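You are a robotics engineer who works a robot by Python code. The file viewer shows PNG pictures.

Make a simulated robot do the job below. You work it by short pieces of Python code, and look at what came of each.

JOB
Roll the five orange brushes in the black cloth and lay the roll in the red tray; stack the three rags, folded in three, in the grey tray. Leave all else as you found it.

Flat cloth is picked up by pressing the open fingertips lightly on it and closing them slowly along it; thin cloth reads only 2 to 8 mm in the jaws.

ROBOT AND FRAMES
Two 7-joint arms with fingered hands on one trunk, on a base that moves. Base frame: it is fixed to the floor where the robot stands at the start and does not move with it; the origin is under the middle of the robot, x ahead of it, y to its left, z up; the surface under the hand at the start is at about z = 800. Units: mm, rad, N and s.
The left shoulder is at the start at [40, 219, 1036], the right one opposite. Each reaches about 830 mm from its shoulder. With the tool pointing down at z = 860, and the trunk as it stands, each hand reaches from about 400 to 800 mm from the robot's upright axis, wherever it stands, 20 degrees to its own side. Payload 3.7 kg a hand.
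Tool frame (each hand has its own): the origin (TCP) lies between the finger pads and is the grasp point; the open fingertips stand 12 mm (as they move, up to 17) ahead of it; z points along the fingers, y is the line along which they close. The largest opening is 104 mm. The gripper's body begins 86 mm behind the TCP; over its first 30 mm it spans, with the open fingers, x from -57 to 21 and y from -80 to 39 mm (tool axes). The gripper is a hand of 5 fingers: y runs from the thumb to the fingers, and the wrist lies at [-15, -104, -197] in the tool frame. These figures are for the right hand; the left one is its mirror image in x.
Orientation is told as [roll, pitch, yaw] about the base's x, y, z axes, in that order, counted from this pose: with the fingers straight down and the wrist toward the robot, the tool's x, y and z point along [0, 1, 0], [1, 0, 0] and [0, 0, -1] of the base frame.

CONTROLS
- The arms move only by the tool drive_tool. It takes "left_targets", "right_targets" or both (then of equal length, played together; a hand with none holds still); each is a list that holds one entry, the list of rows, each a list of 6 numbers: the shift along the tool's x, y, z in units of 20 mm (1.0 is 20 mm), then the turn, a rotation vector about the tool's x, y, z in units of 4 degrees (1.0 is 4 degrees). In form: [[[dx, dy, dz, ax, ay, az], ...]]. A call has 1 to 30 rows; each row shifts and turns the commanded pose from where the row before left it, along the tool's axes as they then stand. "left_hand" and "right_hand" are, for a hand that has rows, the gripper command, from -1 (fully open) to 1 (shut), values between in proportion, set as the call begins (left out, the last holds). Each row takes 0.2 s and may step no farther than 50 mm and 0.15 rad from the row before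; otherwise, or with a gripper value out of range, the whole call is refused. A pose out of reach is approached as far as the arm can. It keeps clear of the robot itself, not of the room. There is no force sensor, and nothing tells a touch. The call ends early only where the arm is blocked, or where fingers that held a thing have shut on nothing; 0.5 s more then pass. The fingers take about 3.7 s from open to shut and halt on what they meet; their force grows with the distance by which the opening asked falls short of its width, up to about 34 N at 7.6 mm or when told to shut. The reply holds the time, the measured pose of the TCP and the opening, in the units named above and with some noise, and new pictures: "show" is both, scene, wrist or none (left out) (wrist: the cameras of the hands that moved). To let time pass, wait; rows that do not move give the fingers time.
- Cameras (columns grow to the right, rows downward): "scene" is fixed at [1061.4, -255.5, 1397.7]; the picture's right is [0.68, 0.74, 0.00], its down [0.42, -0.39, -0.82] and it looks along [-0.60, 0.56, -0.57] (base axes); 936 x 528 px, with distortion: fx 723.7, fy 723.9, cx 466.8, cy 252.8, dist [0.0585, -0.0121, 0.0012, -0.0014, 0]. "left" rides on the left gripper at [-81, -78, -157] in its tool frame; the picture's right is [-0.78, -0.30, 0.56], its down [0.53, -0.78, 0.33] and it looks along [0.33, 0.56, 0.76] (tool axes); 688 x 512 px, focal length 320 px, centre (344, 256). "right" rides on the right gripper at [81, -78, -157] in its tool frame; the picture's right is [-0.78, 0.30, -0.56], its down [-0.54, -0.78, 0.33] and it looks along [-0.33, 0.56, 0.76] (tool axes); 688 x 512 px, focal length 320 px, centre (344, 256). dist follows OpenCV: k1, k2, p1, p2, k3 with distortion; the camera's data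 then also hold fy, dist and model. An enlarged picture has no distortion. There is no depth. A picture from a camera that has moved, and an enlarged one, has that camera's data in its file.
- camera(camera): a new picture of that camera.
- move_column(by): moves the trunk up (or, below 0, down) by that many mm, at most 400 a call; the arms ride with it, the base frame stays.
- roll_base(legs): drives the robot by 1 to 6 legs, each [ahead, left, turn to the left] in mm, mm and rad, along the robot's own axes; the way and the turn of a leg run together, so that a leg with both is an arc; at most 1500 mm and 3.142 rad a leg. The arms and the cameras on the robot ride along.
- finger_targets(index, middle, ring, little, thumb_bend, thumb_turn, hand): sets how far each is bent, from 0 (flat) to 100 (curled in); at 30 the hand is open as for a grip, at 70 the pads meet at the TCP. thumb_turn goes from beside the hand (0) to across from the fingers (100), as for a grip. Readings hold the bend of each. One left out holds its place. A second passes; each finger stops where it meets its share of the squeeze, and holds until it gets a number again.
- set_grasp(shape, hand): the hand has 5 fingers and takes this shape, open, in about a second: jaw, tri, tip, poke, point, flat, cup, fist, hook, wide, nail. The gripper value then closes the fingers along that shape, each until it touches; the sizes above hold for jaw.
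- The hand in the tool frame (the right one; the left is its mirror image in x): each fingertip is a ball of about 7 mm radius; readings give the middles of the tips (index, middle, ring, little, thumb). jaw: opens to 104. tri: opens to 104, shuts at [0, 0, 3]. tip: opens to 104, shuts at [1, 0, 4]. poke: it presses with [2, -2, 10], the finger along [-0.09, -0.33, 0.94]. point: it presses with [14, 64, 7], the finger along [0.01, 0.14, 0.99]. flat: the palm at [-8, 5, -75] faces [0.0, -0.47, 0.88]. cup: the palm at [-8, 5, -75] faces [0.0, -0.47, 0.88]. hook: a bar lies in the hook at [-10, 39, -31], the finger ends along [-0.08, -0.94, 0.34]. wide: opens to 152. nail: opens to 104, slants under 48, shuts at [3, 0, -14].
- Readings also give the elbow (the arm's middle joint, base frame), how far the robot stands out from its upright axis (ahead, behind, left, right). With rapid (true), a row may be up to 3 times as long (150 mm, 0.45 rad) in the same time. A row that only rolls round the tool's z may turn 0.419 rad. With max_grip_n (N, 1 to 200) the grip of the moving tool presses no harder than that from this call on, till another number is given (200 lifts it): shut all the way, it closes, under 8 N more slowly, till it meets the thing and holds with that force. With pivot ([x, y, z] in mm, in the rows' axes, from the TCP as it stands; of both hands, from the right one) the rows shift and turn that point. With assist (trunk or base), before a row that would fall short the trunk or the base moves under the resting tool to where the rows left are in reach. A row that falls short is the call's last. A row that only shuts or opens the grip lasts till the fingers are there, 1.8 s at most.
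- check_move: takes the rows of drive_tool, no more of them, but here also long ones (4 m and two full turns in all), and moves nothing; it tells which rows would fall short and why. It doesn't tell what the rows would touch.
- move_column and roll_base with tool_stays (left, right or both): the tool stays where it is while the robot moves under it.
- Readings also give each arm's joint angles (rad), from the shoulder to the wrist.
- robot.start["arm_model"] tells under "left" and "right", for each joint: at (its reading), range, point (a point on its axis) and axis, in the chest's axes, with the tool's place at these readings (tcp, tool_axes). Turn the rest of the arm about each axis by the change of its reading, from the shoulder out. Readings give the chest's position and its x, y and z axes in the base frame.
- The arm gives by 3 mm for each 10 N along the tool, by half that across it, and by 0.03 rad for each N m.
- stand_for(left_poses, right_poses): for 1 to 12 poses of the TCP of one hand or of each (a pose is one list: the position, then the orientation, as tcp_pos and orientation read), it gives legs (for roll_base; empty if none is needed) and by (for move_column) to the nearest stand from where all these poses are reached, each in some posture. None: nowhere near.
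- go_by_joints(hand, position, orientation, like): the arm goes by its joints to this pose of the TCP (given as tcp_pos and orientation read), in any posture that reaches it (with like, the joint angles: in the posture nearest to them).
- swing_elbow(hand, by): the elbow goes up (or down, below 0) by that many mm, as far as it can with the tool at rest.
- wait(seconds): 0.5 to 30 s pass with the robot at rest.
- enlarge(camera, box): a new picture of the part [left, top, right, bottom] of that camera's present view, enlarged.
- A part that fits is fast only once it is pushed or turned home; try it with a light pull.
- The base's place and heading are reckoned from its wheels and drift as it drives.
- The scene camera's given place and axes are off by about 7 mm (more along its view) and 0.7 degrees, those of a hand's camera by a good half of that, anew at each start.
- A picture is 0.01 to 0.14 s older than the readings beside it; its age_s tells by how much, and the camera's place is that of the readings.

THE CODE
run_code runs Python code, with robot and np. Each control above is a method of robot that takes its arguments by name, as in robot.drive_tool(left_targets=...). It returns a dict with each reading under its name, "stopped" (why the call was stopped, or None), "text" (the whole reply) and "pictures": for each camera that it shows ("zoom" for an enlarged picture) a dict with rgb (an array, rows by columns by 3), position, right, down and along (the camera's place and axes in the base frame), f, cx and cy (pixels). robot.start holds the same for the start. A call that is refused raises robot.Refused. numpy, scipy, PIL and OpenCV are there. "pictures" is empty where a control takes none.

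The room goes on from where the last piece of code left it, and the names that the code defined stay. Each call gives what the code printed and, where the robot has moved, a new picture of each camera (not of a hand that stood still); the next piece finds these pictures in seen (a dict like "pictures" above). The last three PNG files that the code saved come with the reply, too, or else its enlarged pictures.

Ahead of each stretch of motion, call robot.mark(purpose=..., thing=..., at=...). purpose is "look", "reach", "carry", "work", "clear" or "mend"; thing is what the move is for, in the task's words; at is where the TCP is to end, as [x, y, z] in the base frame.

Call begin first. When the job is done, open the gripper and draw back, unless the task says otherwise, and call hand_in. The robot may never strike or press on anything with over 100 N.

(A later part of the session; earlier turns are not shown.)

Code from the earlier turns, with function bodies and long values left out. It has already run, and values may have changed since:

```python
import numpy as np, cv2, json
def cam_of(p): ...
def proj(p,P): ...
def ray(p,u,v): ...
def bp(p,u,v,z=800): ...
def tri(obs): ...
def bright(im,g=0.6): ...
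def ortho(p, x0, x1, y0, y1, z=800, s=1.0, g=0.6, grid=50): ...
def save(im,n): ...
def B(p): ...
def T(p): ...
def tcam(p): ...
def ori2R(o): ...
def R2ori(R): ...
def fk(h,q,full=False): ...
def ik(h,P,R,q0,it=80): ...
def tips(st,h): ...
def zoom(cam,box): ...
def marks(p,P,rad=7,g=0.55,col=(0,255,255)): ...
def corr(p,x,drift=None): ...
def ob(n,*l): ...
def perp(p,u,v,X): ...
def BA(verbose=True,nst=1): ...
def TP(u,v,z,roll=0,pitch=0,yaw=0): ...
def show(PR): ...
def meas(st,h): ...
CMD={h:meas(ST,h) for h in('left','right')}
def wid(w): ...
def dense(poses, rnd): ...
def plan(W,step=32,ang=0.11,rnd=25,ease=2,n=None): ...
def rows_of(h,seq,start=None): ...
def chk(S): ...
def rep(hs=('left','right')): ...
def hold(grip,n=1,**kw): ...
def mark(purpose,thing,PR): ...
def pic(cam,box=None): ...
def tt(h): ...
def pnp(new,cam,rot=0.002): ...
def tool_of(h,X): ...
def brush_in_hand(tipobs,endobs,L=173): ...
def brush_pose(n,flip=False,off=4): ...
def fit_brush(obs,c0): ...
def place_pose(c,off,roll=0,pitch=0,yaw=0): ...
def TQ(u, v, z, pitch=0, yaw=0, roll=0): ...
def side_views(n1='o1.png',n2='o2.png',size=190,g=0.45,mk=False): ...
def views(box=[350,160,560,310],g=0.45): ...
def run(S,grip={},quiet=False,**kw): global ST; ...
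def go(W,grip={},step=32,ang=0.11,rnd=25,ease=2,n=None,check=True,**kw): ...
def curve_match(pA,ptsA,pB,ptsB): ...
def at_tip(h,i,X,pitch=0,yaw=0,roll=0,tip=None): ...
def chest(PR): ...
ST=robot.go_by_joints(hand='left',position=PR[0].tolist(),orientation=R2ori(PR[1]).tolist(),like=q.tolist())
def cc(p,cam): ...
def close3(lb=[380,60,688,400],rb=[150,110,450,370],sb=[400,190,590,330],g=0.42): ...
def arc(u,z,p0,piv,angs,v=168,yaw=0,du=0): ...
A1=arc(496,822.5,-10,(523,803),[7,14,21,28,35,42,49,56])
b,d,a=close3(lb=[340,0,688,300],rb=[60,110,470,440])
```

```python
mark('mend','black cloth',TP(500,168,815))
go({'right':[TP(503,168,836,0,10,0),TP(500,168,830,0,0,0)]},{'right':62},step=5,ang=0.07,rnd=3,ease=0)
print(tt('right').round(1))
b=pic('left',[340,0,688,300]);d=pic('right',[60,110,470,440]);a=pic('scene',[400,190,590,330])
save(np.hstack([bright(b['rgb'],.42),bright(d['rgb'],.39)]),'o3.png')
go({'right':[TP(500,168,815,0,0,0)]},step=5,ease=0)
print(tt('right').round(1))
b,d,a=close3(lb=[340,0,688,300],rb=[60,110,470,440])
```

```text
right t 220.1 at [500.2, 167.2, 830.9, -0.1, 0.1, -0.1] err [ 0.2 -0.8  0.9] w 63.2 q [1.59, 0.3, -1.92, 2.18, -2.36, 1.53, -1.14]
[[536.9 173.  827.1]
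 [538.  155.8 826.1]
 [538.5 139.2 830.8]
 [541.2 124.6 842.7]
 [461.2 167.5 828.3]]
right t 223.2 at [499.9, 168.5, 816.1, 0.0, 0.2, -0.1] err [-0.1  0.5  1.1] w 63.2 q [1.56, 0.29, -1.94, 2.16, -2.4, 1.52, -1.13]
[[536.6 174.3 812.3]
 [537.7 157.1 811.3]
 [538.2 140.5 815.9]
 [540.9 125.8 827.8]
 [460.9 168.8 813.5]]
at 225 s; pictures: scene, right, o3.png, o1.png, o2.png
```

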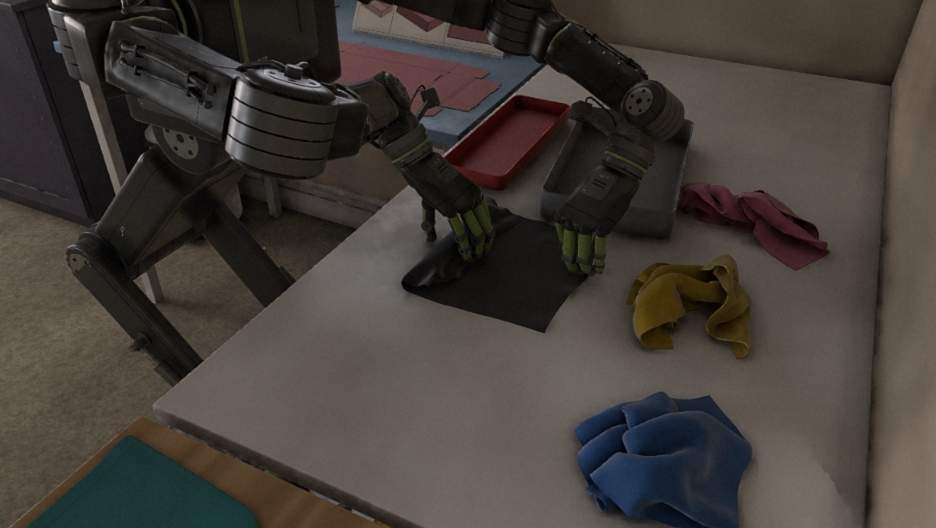

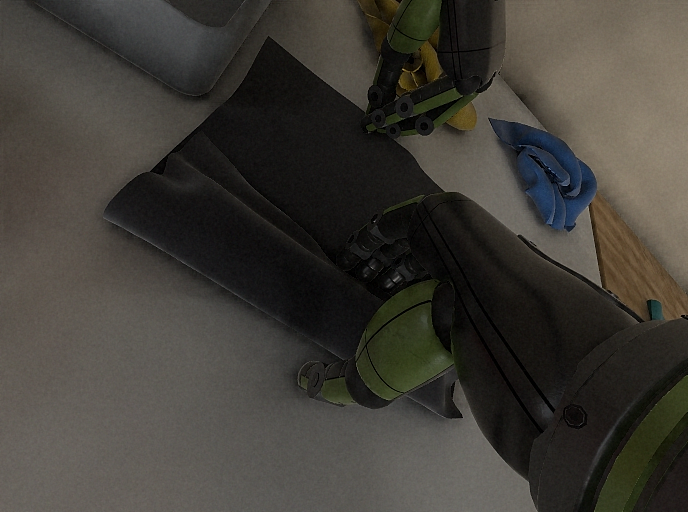

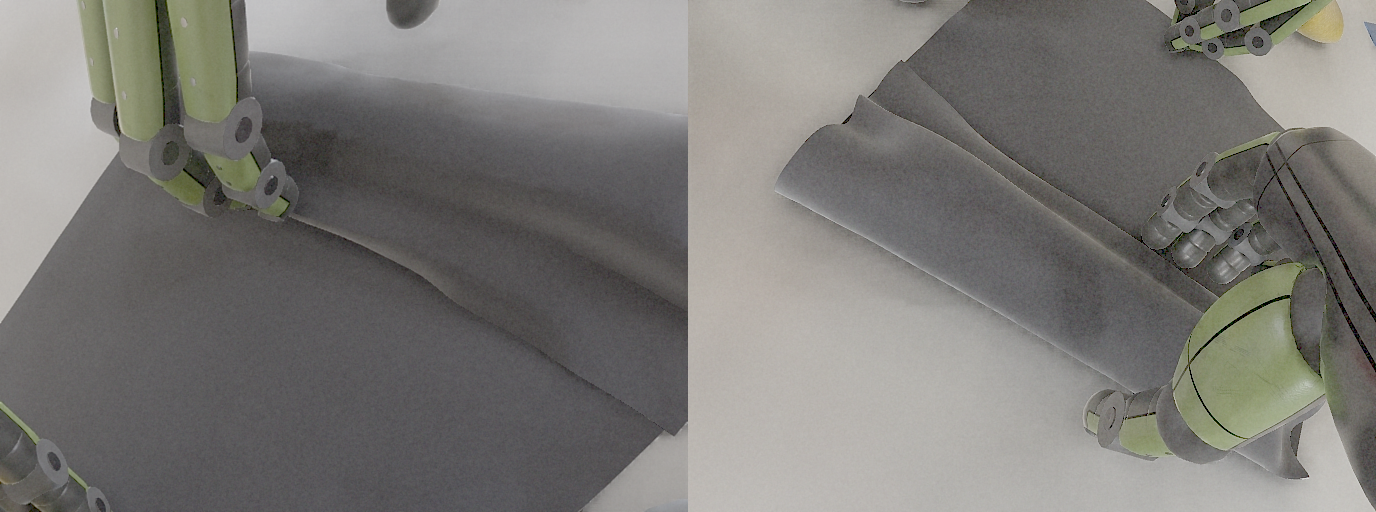

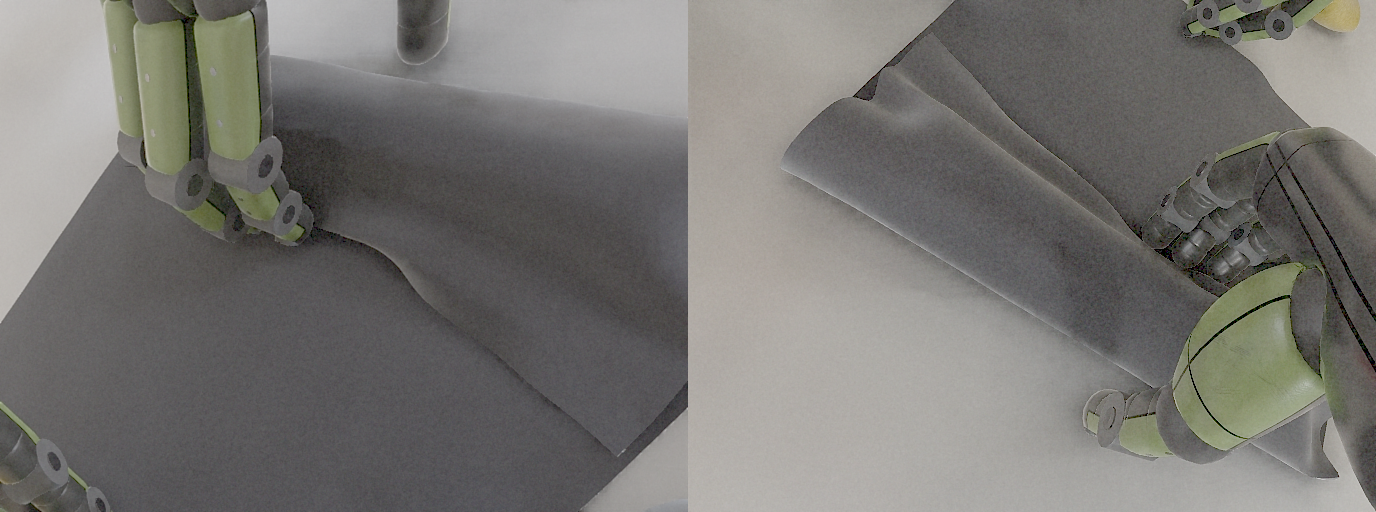

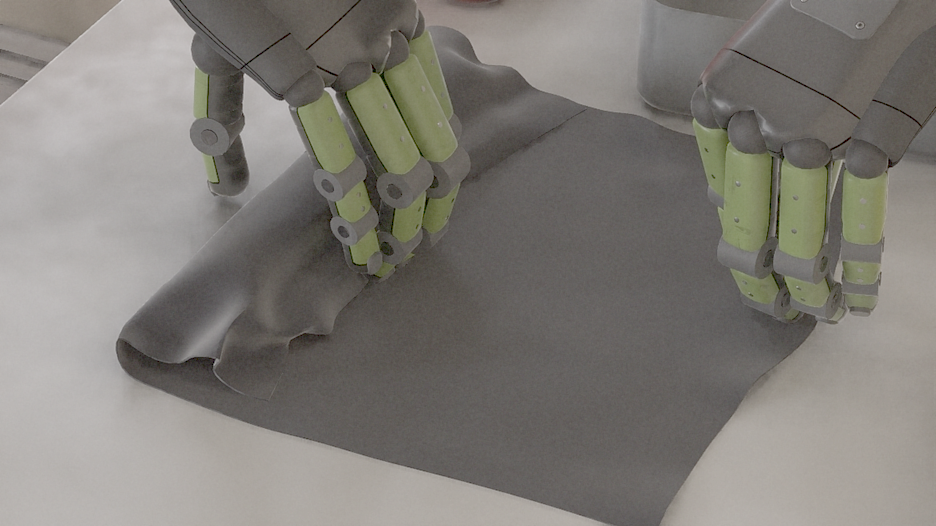

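```python
mark('work','black cloth',TP(499,168,815))
go({'right':[TP(499,168,815,0,0,0)]},{'right':24},n=7,ease=0,max_grip_n=8)
print(tt('right').round(1))
b,d,a=close3(lb=[340,0,688,300],rb=[60,110,470,440])
```

```text
right t 227.8 at [499.9, 167.7, 815.7, 0.0, 0.2, -0.1] err [ 0.9 -0.3  0.7] w 32.9 q [1.56, 0.29, -1.94, 2.16, -2.4, 1.52, -1.13]
[[522.7 173.6 811.6]
 [522.2 157.3 812.2]
 [518.7 140.3 814.2]
 [517.5 124.6 827.9]
 [473.3 169.5 813.3]]
at 229 s; pictures: scene, right, o1.png, o2.png
```

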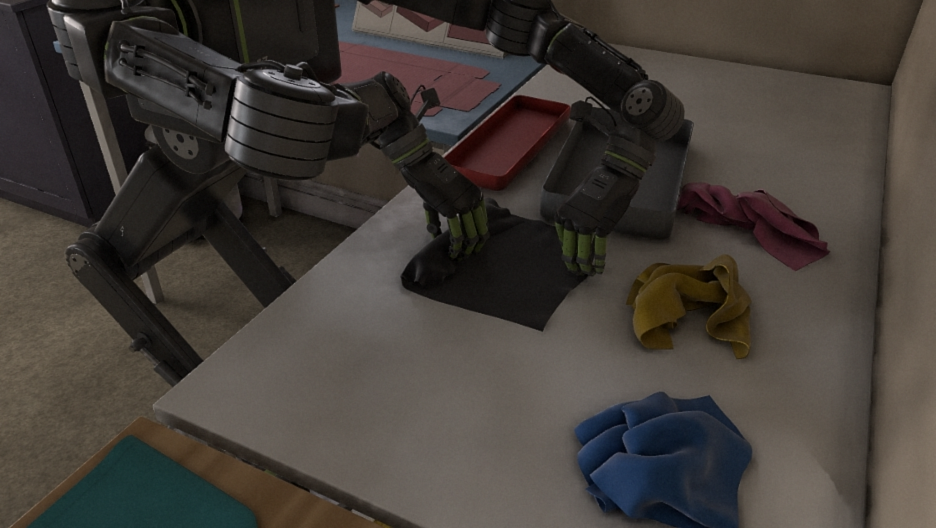

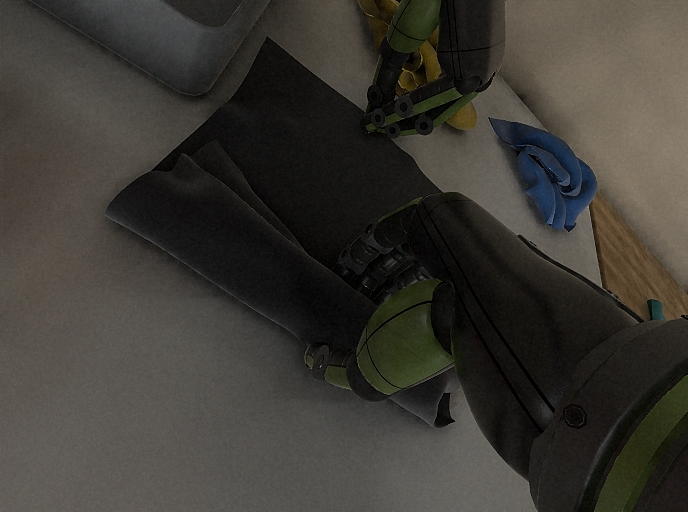

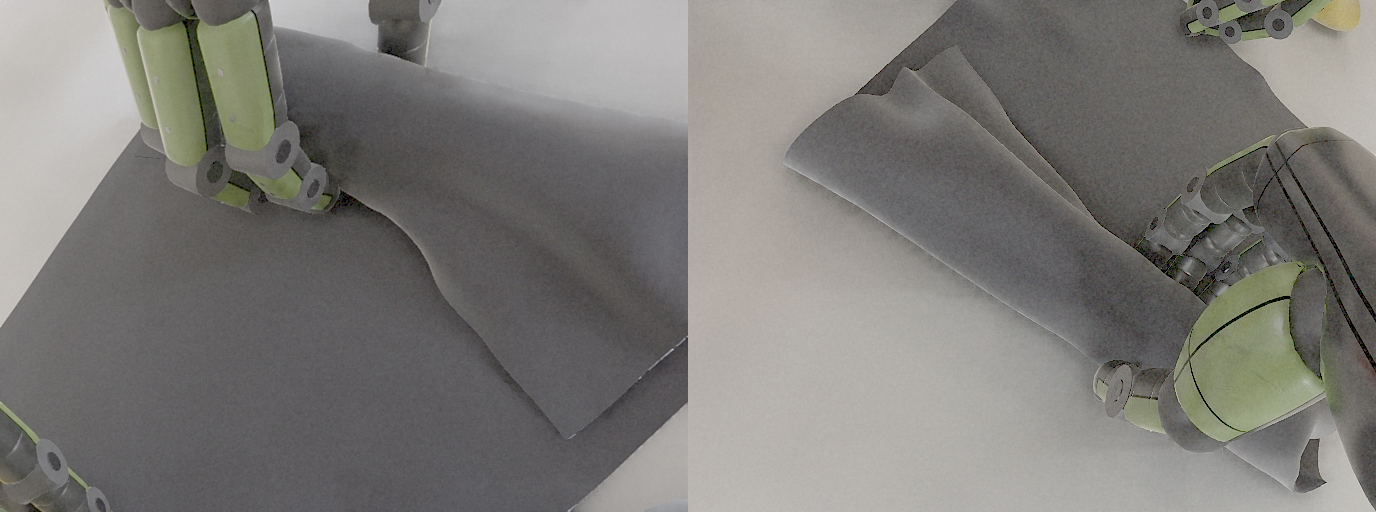

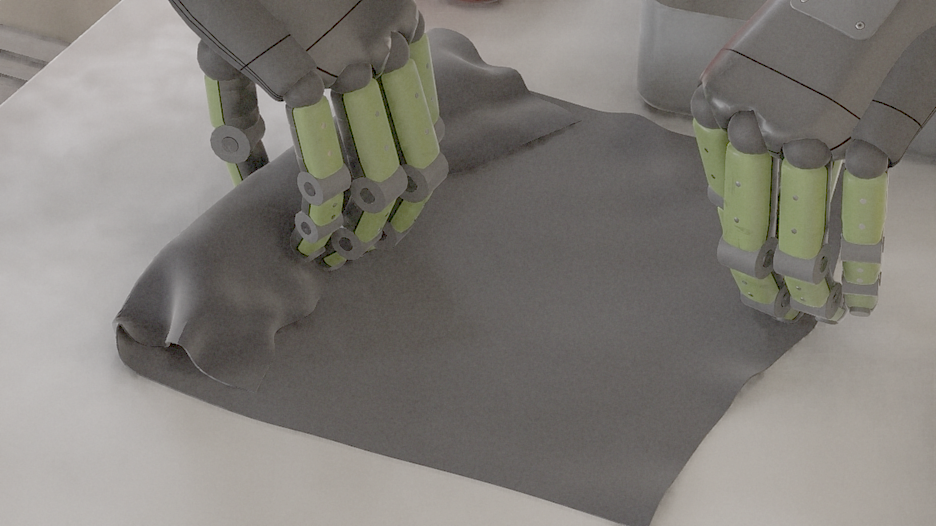

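```python
rep()
```

```text
left t 227.8 at [674.1, 198.6, 816.8, 0.3, -0.1, -110.1] err [ 0.1 -1.4  3.8] w 0.0 q [1.37, 0.19, -1.51, 0.77, 2.06, -1.32, -1.46]
right t 227.8 at [499.9, 167.7, 815.7, 0.0, 0.2, -0.1] err [ 0.9 -0.3  0.7] w 32.9 q [1.56, 0.29, -1.94, 2.16, -2.4, 1.52, -1.13]
at 229 s; pictures: none, as the robot has not moved
```

```python
b,d,a=close3()
pl=pic('left');pr=pic('right');ps=pic('scene')
save(np.vstack([np.hstack([bright(pl['rgb'],.45),bright(pr['rgb'],.45)]),np.pad(bright(ps['rgb'],.6),((0,0),(0,440),(0,0)))]),'o3.png')
print(tt('right').round(1),tt('left').round(1))
```

```text
[[522.7 173.6 811.6]
 [522.2 157.3 812.2]
 [518.7 140.3 814.2]
 [517.5 124.6 827.9]
 [473.3 169.5 813.3]] [[668.1 200.7 813.6]
 [684.2 192.5 811.3]
 [700.9 190.2 817.1]
 [713.3 183.1 829.2]
 [677.7 198.2 815.3]]
at 236 s; pictures: o1.png, o2.png, o3.png
```

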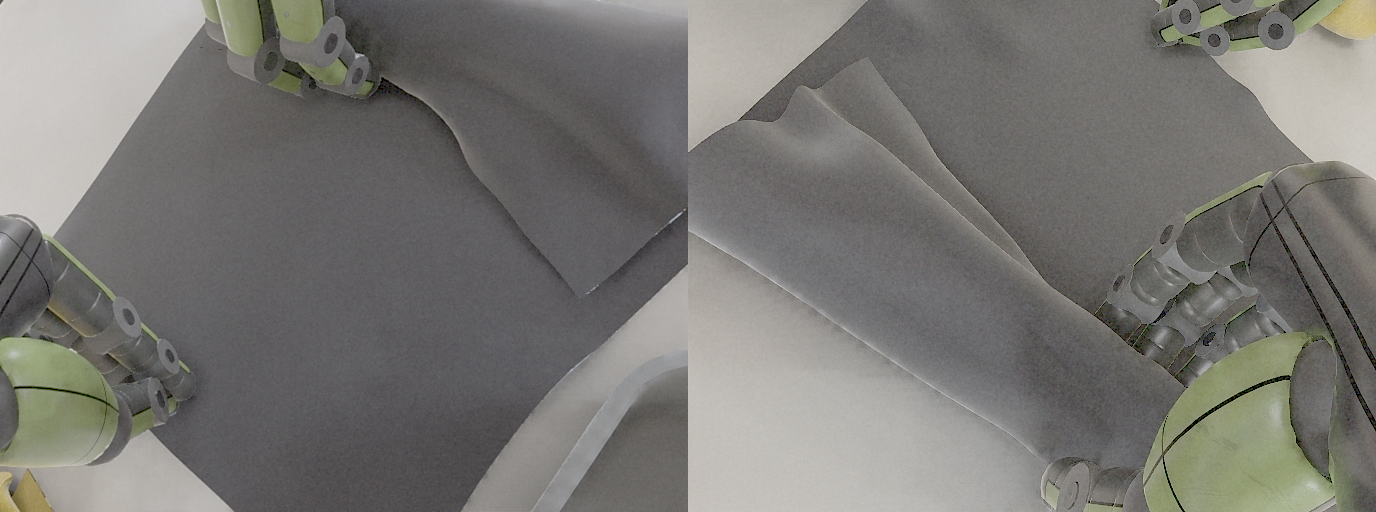

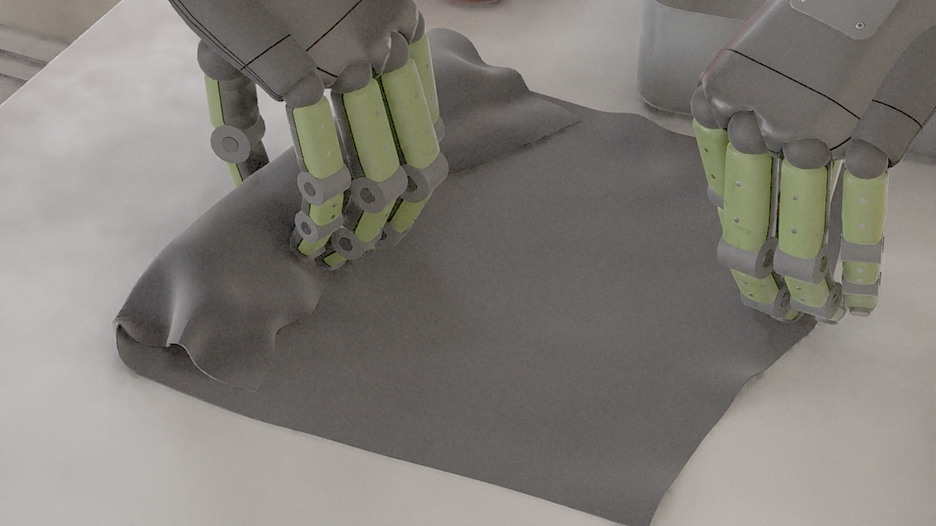

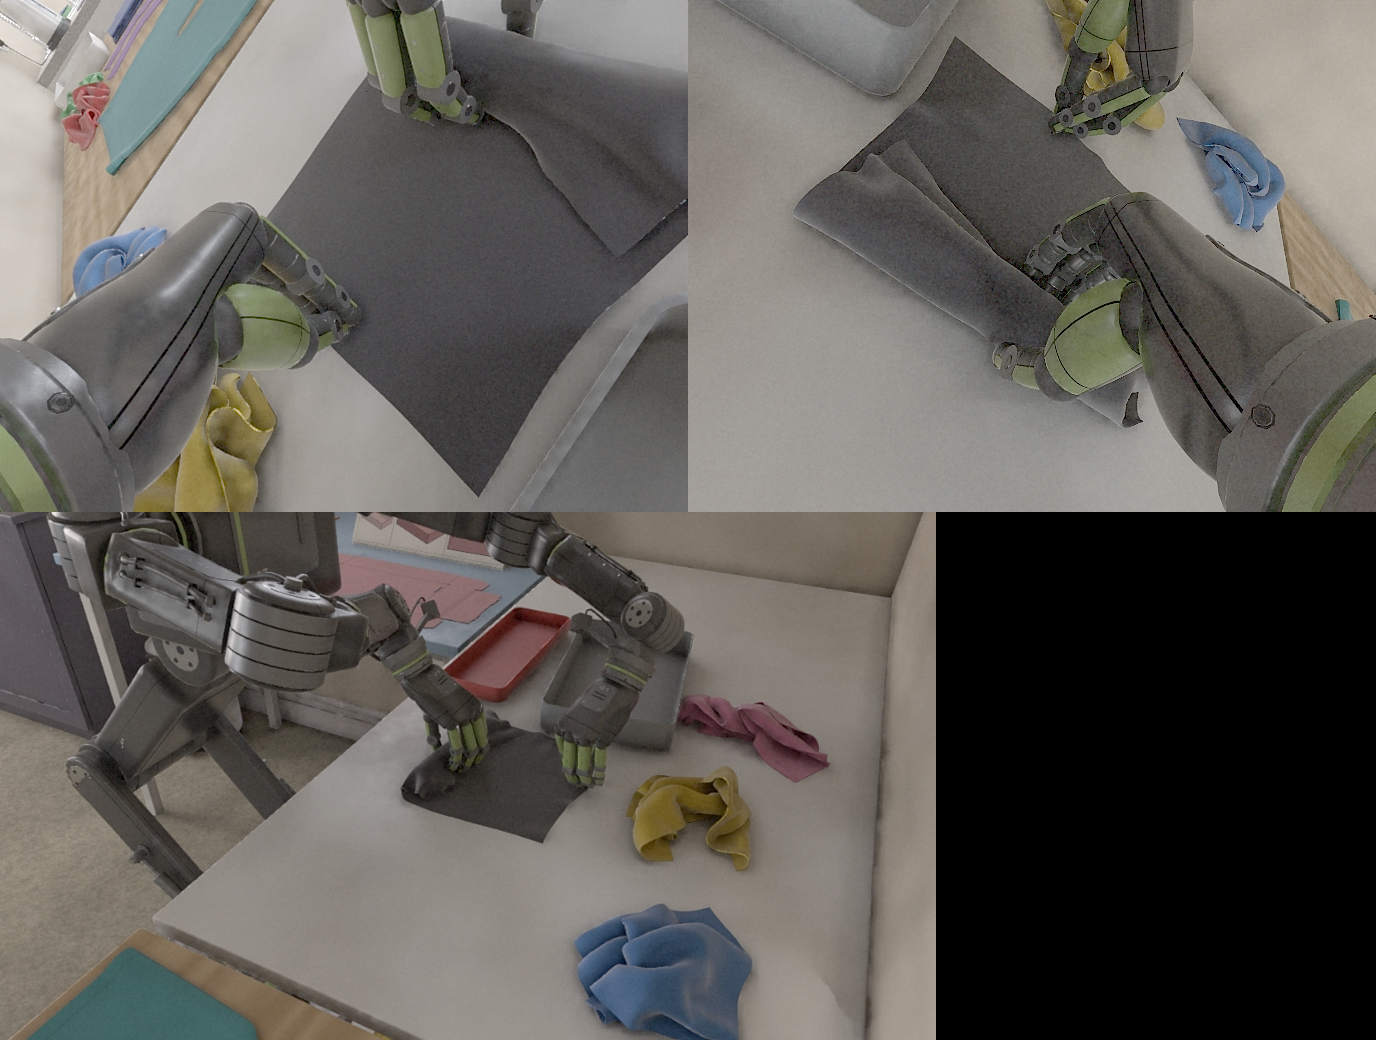

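```python
def bpv(p,px,py,v):
    A=bp(p,px,py,800);C=bp(p,px,py,900);t=(v-A[1])/(C[1]-A[1]);return A+t*(C-A)
for nm,(x,y,v) in dict(ringPIP=(372,195,129),ringDIP=(346,243,131),ringtip=(333,258,140),midPIP=(412,182,147),litPIP=(314,188,110),litDIP=(308,225,114),ringMCP=(355,80,135),thumbIP=(230,144,160)).items():
    print(nm,bpv(a,x,y,v).round(1))
for nm,(x,y) in dict(e0=(117,325),e1=(118,350),e2=(175,345),e3=(200,370),e4=(258,390),e5=(135,370)).items(): print(nm,bpv(a,x,y,48).round(1))
print({k:v for k,v in ST.items() if k.startswith('right') and k!='right_joint angles'})
```

```text
ringPIP [542.8 129.  848.1]
ringDIP [531.2 131.  822. ]
ringtip [521.1 140.  806.3]
midPIP [550.1 147.  845.5]
litPIP [529.1 110.  858. ]
litDIP [524.5 114.  838.1]
ringMCP [532.4 135.  890.6]
thumbIP [465.7 160.  829.4]
e0 [483.   48.  821.8]
e1 [482.9  48.  810.7]
e2 [506.8  48.  821.3]
e3 [516.7  48.  813.8]
e4 [540.   48.  813.3]
e5 [489.6  48.  804.1]
{'right_tcp_pos': [412.4, 328.6, 815.7], 'right_orientation': [0.0, 0.003, 0.347], 'right_width': 32.9, 'right_shape': 'jaw', 'right_bend': [58.0, 59.0, 61.0, 63.0, 55.0, 100.0], 'right_fingertips': [[5.9, 22.8, 4.0], [-10.4, 22.3, 3.4], [-27.4, 18.8, 1.4], [-43.1, 17.6, -12.3], [1.7, -26.6, 2.5]], 'right_elbow': [477.8, 51.1, 1106.1], "right joints allow a turn about the tool's z of": [4.887, -1.396]}
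at 236 s; pictures: none, as the robot has not moved
```

```python
WL=[TP(674,204,850,0,0,-110),TP(660,290,905,0,0,-103),TP(640,380,915,0,0,-95)]
WR=arc(499,815.3,0,(521,812),[10,20,30,42],v=168)
print([show(w) for w in WR])
mark('work','roll the brushes in the black cloth',WR[-1])
go({'left':WL,'right':[CMD['right']]*0+[WR[0],WR[2],WR[3]]},step=25,ang=0.07,rnd=20)
pl,pr,p2=views([400,190,590,330]);print(tt('right').round(1))
```

```text
[[499.9, 168.0, 819.1, 0.0, 10.0, 0.0], [501.5, 168.0, 822.6, 0.0, 20.0, 0.0], [503.6, 168.0, 825.9, -0.0, 30.0, -0.0], [506.9, 168.0, 829.2, 0.0, 42.0, -0.0]]
left t 240.4 at [639.8, 380.7, 914.8, -0.1, -0.1, -95.1] err [-0.2  0.7 -0.2] w 0.0 q [1.54, 0.79, -1.51, 1.3, 2.14, -1.35, -1.21]
right t 240.4 at [507.2, 168.1, 830.2, -0.3, 41.8, -0.0] err [0.3 0.1 1. ] w 32.2 q [1.53, 0.31, -1.73, 1.62, -1.54, 1.43, -1.85]
[[521.2 174.2 812.4]
 [520.2 157.5 813.4]
 [521.6 140.2 817.6]
 [528.6 125.  827.8]
 [485.7 169.8 846.1]]
at 240 s; pictures: scene, right, left, o1.png, o2.png
```

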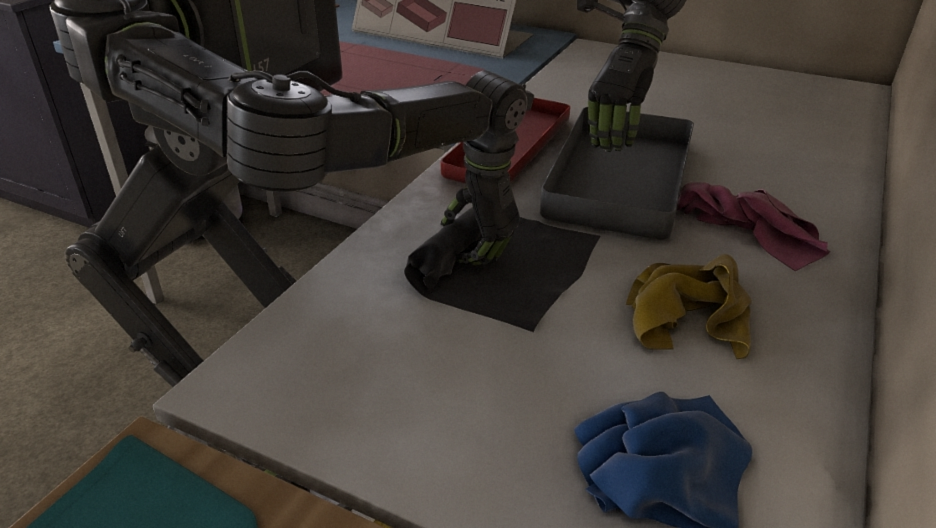

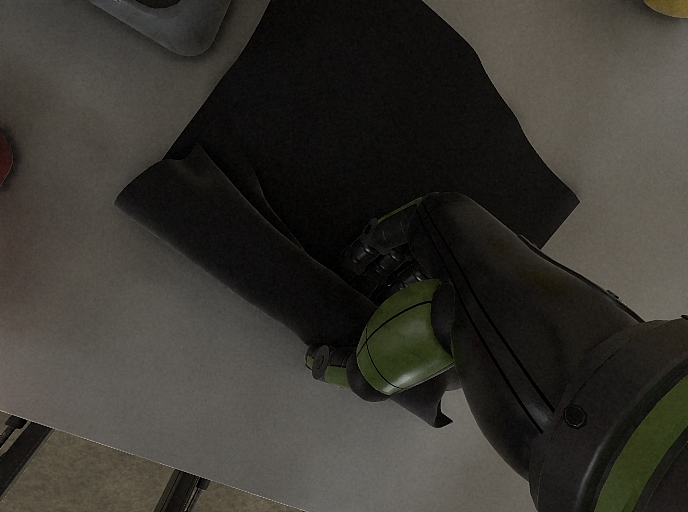

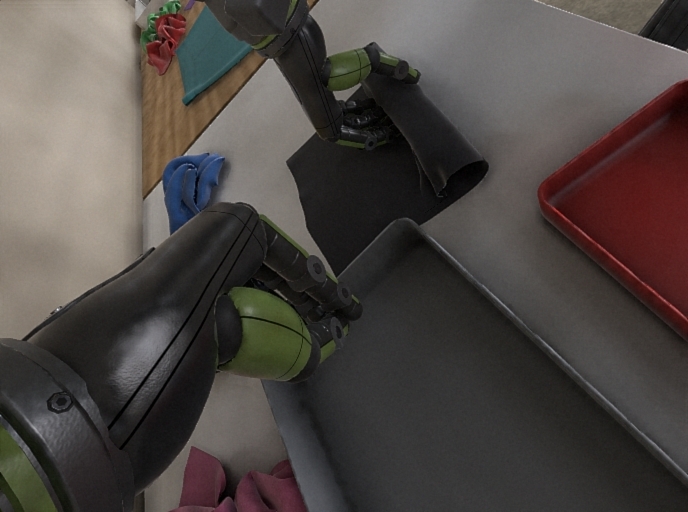

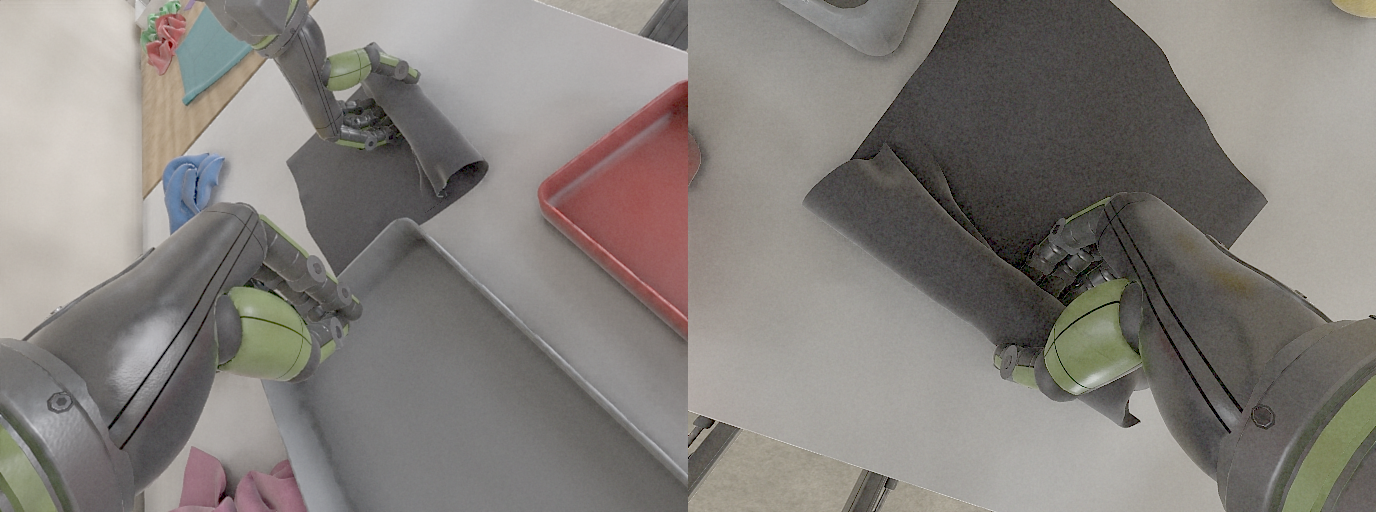

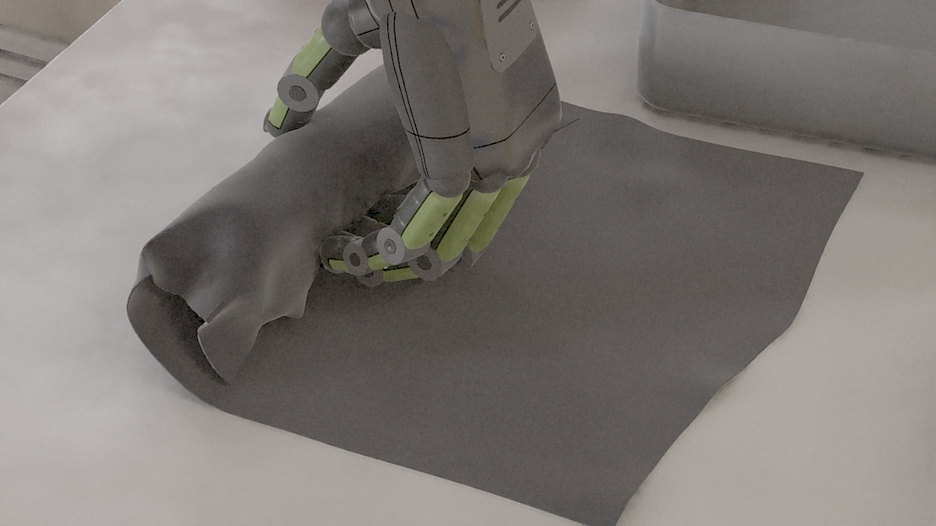

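```python
b=pic('left',[320,50,520,220]);save(bright(b['rgb'],.42),'o1.png')
d=pic('right',[100,100,420,380]);save(bright(d['rgb'],.38),'o2.png')
print(b['rgb'].shape,d['rgb'].shape)
```

```text
(512, 688, 3) (512, 688, 3)
at 240 s; pictures: o1.png, o2.png
```

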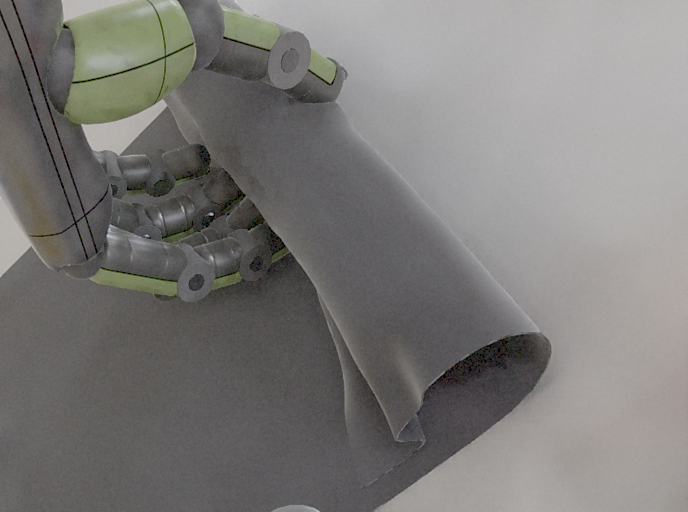

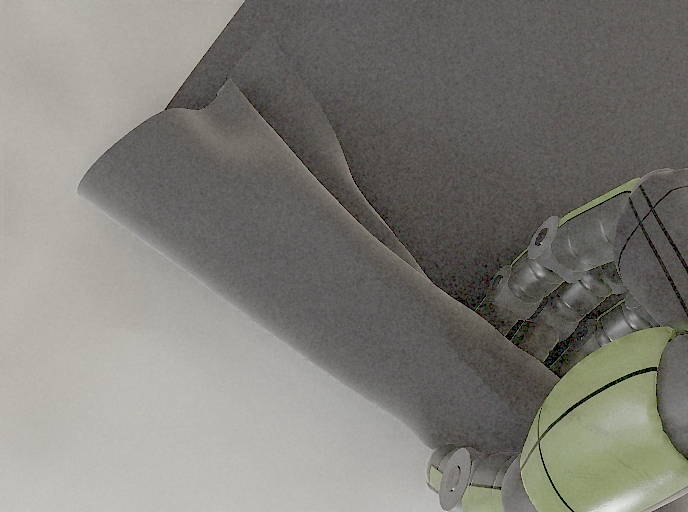

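```python
def two(F,Tb,v=168,yaw=0):
    F=np.array(F,float);Tb=np.array(Tb,float);d=F-Tb;L=np.linalg.norm(d);p=np.degrees(np.arctan2(-d[1],d[0]))
    zt=np.array([-np.sin(np.radians(p)),-np.cos(np.radians(p))]);c=(F+Tb)/2-3.2*zt
    return TQ(c[0],v,c[1],p,yaw),L-15
P1,w1=two((546,811.5),(495,843));print(show(P1),w1)
mark('work','roll the brushes in the black cloth',P1)
go({'right':[P1]},{'right':w1},n=3,ease=0,max_grip_n=3)
def look3(lb=[320,50,520,220],rb=[100,100,420,380],sb=[400,190,590,330]):
    b=pic('left',lb);d=pic('right',rb);save(np.hstack([bright(b['rgb'],.42),bright(d['rgb'],.38)]),'o1.png')
    a=pic('scene',sb);save(bright(a['rgb'],.42),'o2.png');return b,d,a
b,d,a=look3();print(tt('right').round(1))
```

```text
[522.2, 168.0, 830.0, 0.0, 31.7, 0.0] 44.94372360806425
right t 241.5 at [521.9, 167.8, 830.9, 0.1, 31.5, 0.3] err [-0.3 -0.2  0.9] w 45.0 q [1.56, 0.33, -1.76, 1.73, -1.71, 1.36, -1.73]
[[545.5 173.9 812.1]
 [545.7 156.4 811.5]
 [547.4 140.2 814.8]
 [555.7 124.5 824.8]
 [494.1 167.7 844.3]]
at 242 s; pictures: scene, right, o1.png, o2.png
```

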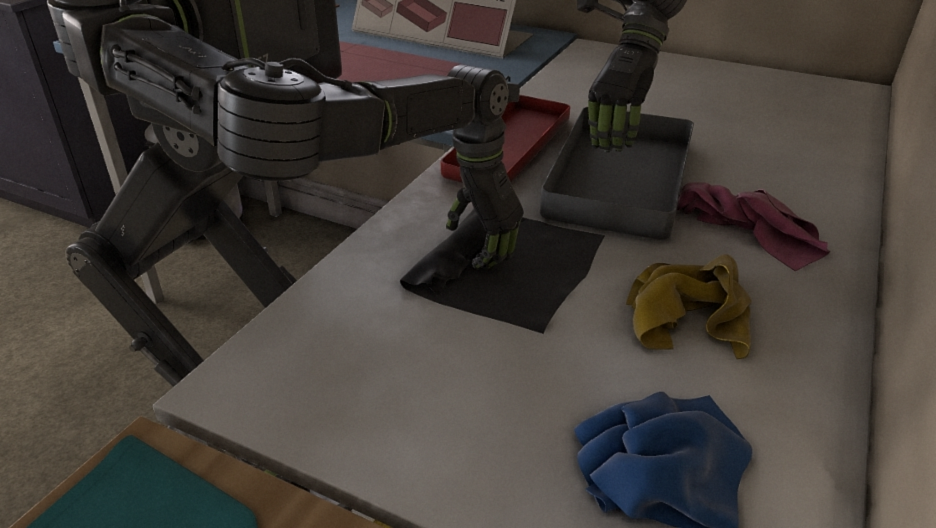

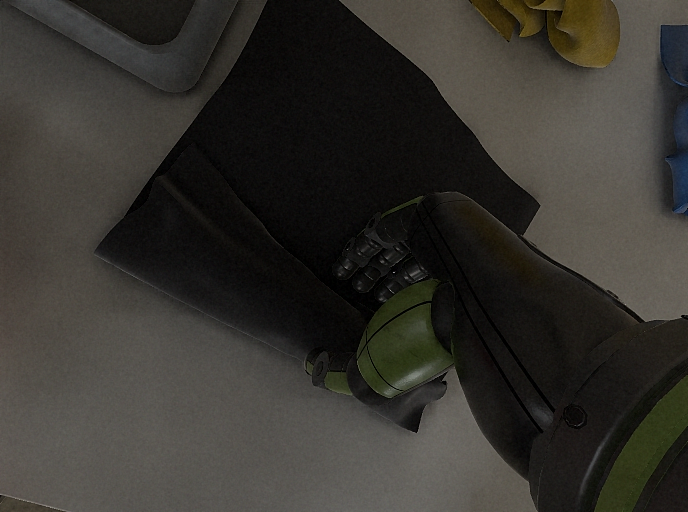

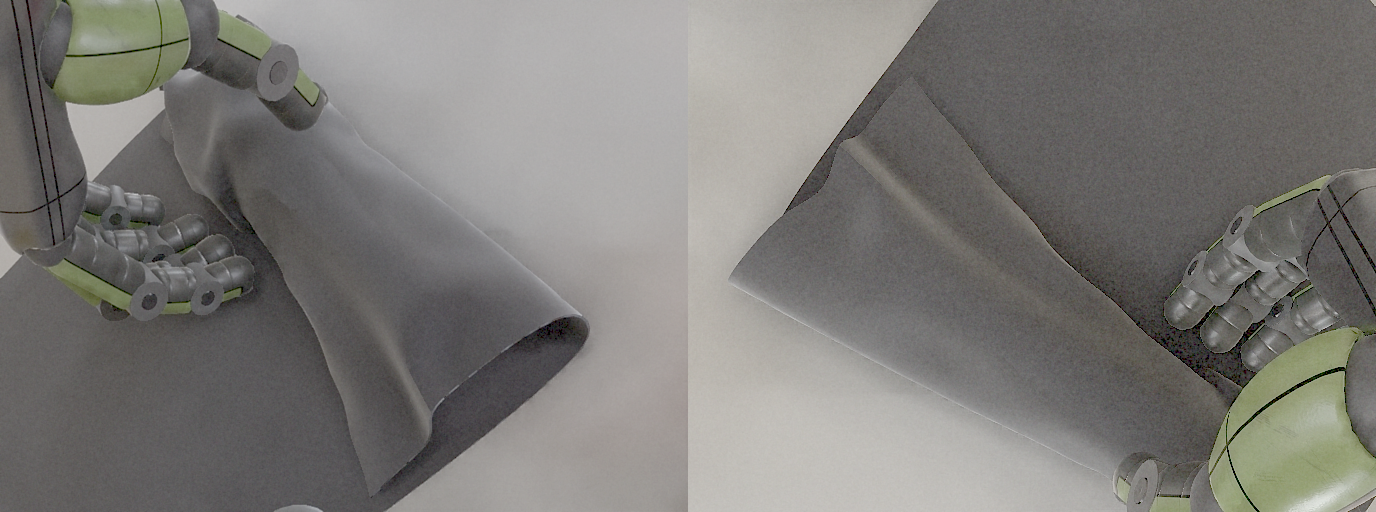

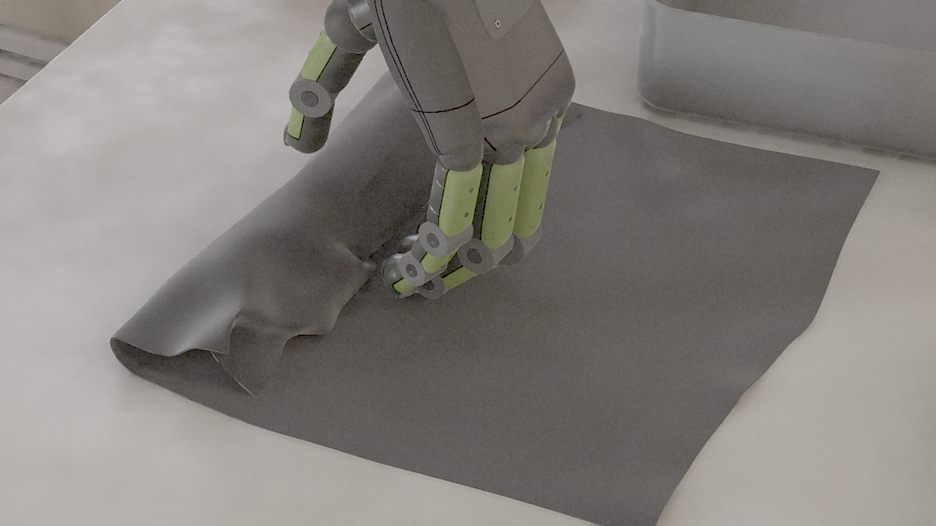

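```python
pl=pic('left');pr=pic('right');ps=pic('scene',[380,170,640,350])
ims=[ortho(p,430,760,0,360,z=803,s=1.6,g=.42) for p in (pl,pr,ps)]
save(np.hstack(ims),'o1.png')
def ray_uz(p,x,y):
    A=bp(p,x,y,801.4);C=bp(p,x,y,841.4);return A.round(1),C.round(1)
print('scene rear silhouette');
for q in [(140,300),(180,265),(230,222),(290,178),(350,115)]: print(q,*ray_uz(a,*q))
print('left rear sil')
for q in [(575,308),(500,247),(420,187),(360,138)]: print(q,*ray_uz(b,*q))
print('right rear sil')
for q in [(45,278),(150,332),(280,400),(420,472)]: print(q,*ray_uz(d,*q))
print('left corner',tri([(b,372,495),(d,222,76)]))
print('flap edge pts (z=808)',[bp(d,x,y,808).round(0).tolist() for x,y in [(222,76),(300,170),(365,250),(450,325),(540,400)]])
```

```text
scene rear silhouette
(140, 300) [467.1  88.6 801.4] [497.1  41.9 841.4]
(180, 265) [468.8 115.  801.4] [498.6  66.5 841.4]
(230, 222) [471.3 149.1 801.4] [500.9  98.3 841.4]
(290, 178) [477.  187.2 801.4] [506.3 133.9 841.4]
(350, 115) [476.3 240.3 801.4] [505.6 183.3 841.4]
left rear sil
(575, 308) [482.4 275.9 801.4] [494.4 304.1 841.4]
(500, 247) [482.5 238.  801.4] [494.5 271.8 841.4]
(420, 187) [483.9 192.6 801.4] [495.6 233.2 841.4]
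(360, 138) [484.  151.5 801.4] [495.7 198.1 841.4]
right rear sil
(45, 278) [478.9 294.3 801.4] [490.1 284.9 841.4]
(150, 332) [479.3 262.5 801.4] [490.5 259.3 841.4]
(280, 400) [479.6 217.1 801.4] [490.7 222.7 841.4]
(420, 472) [480.4 159.5 801.4] [491.4 176.3 841.4]
left corner (array([560.66798336, 286.96020724, 805.17638608]), [2.6, 2.6])
flap edge pts (z=808) [[558.0, 287.0, 808.0], [548.0, 254.0, 808.0], [538.0, 223.0, 808.0], [532.0, 183.0, 808.0], [527.0, 137.0, 808.0]]
at 242 s; pictures: o1.png
```

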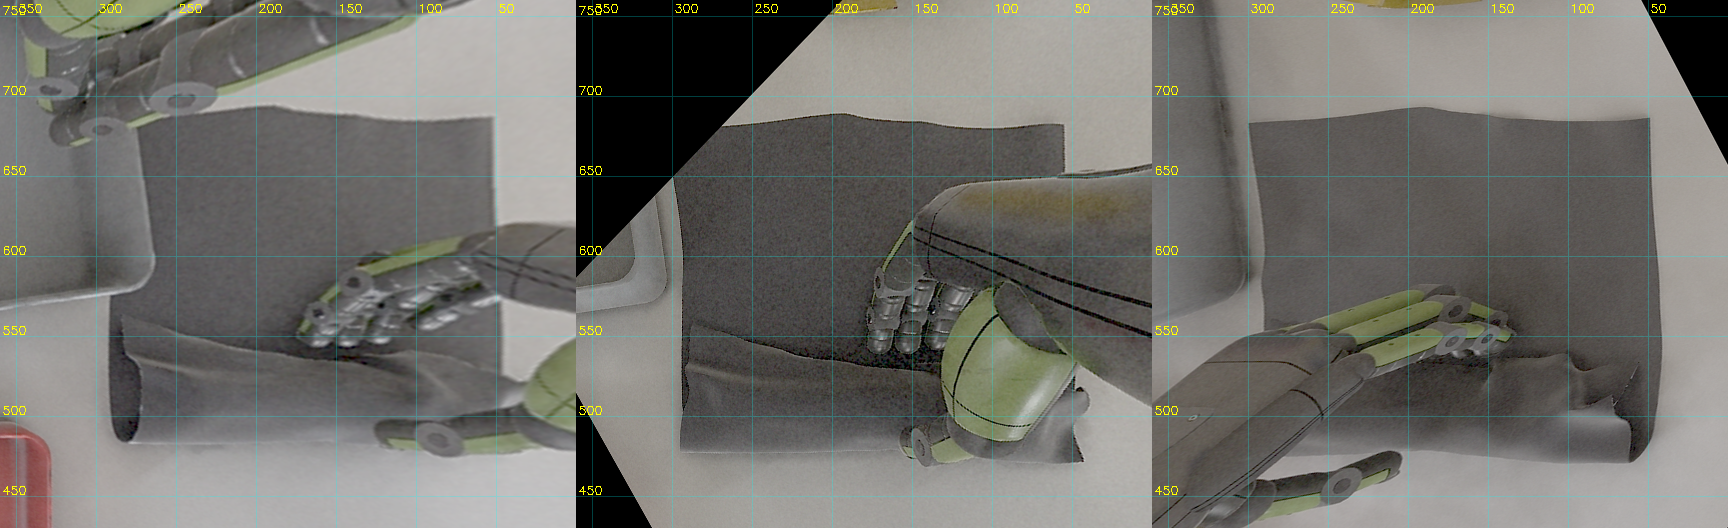

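```python
print(ST['chest_pos'] if 'chest_pos' in ST else [k for k in ST if 'chest' in k])
for pit in (0,10,20):
    WR=[TP(650,18,860,0,0,18),TP(655,18,815,0,0,18),TP(600,18,890,0,0,18),TP(530,18,905,0,pit/2,18),TP(450,18,835,0,pit,18)]
    WL=[TP(650,208,880,0,0,-18),TP(655,208,815,0,0,-18),TP(600,208,890,0,0,-18),TP(530,208,905,0,pit/2,-18),TP(450,208,835,0,pit,-18)]
    S=plan({'left':WL,'right':WR},step=50,ang=.15);print(pit,len(S['left']),chk(S)['text'][:900])
```

```text
['chest position', 'chest axes']
0 17 right hand would fall short: row 16, 17 (row 16: joint 4 at its end (1 is at the shoulder); short by 12.0 mm and 0.0 rad; the last pose is in reach with the trunk moved by 50.0 mm; with assist the robot looks for a place from which the rows are in reach)
left fingertips at the last pose, as now bent (base frame): [[355.0, 342.0, 831.0], [356.0, 361.0, 831.0], [354.0, 378.0, 835.0], [355.0, 393.0, 847.0], [350.0, 352.0, 835.0]]
right fingertips at the last pose, as now bent (base frame): [[437.0, 194.0, 832.0], [447.0, 181.0, 832.0], [458.0, 167.0, 835.0], [468.0, 157.0, 848.0], [393.0, 152.0, 833.0]]
10 17 every row is in reach
left fingertips at the last pose, as now bent (base frame): [[354.0, 342.0, 830.0], [355.0, 361.0, 830.0], [354.0, 378.0, 834.0], [357.0, 393.0, 846.0], [350.0, 352.0, 835.0]]
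right fingertips at the last pose, as now bent (base frame): [[436.0, 193.0, 826.0], [446.0, 180.0, 826.0], [457.0, 167.0, 829.0], [470.0, 158.0, 842.0], [393.0, 152.0, 838.0]]
20 17 every row is in reach
left fingertips at the last pose, as now bent (base frame): [[353.0, 342.0, 830.0], [355.0, 361.0, 829.0], [354.0, 378.0, 834.0], [359.0, 393.0, 844.0], [350.0, 352.0, 836.0]]
right fingertips at the last pose, as now bent (base frame): [[434.0, 192.0, 822.0], [445.0, 179.0, 822.0], [456.0, 166.0, 824.0], [470.0, 158.0, 836.0], [394.0, 153.0, 843.0]]
at 242 s; pictures: scene
```

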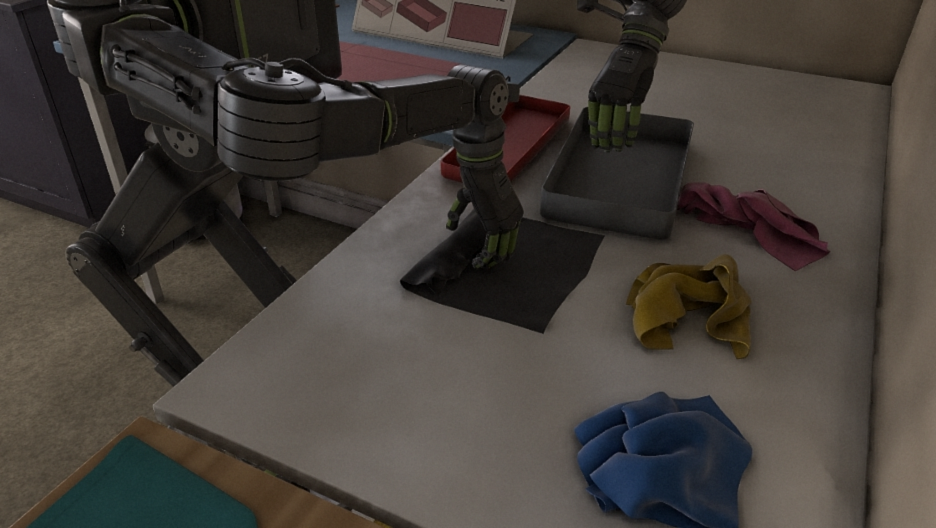

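```python
c=show(CMD['right']);print(c)
P0=TQ(c[0],c[1],c[2]-1.8,c[4]-2);P1=TQ(c[0]+12,c[1]-62,c[2]-1.8,c[4]-2)
mark('work','slide the black cloth clear of the grey tray',P1)
S={'right':[P0]+[TQ(c[0]+12*f,c[1]-62*f,c[2]-1.8,c[4]-2) for f in (.08,.24,.43,.62,.8,.93,1)]}
run(S)
def top3(u0=430,u1=780,v0=-60,v1=340,z=803,s=1.3,sb=[360,170,660,370],g=.42):
    pl=pic('left');pr=pic('right');ps=pic('scene',sb)
    save(np.hstack([ortho(p,u0,u1,v0,v1,z=z,s=s,g=g) for p in (pl,pr,ps)]),'o1.png');save(bright(ps['rgb'],g),'o2.png');return pl,pr,ps
pl,pr,ps=top3();print(tt('right').round(1))
```

```text
[522.2, 168.0, 830.0, 0.0, 31.7, 0.0]
right t 243.6 at [534.1, 105.8, 828.6, 0.3, 29.5, 0.3] err [-0.1 -0.2  0.4] w 45.6 q [1.57, 0.51, -1.78, 1.81, -1.76, 1.32, -1.81]
[[557.7 111.9 811.1]
 [558.6  94.3 810. ]
 [560.2  78.1 813.3]
 [568.1  62.4 823.5]
 [505.7 105.5 841.7]]
at 245 s; pictures: scene, right, o1.png, o2.png
```

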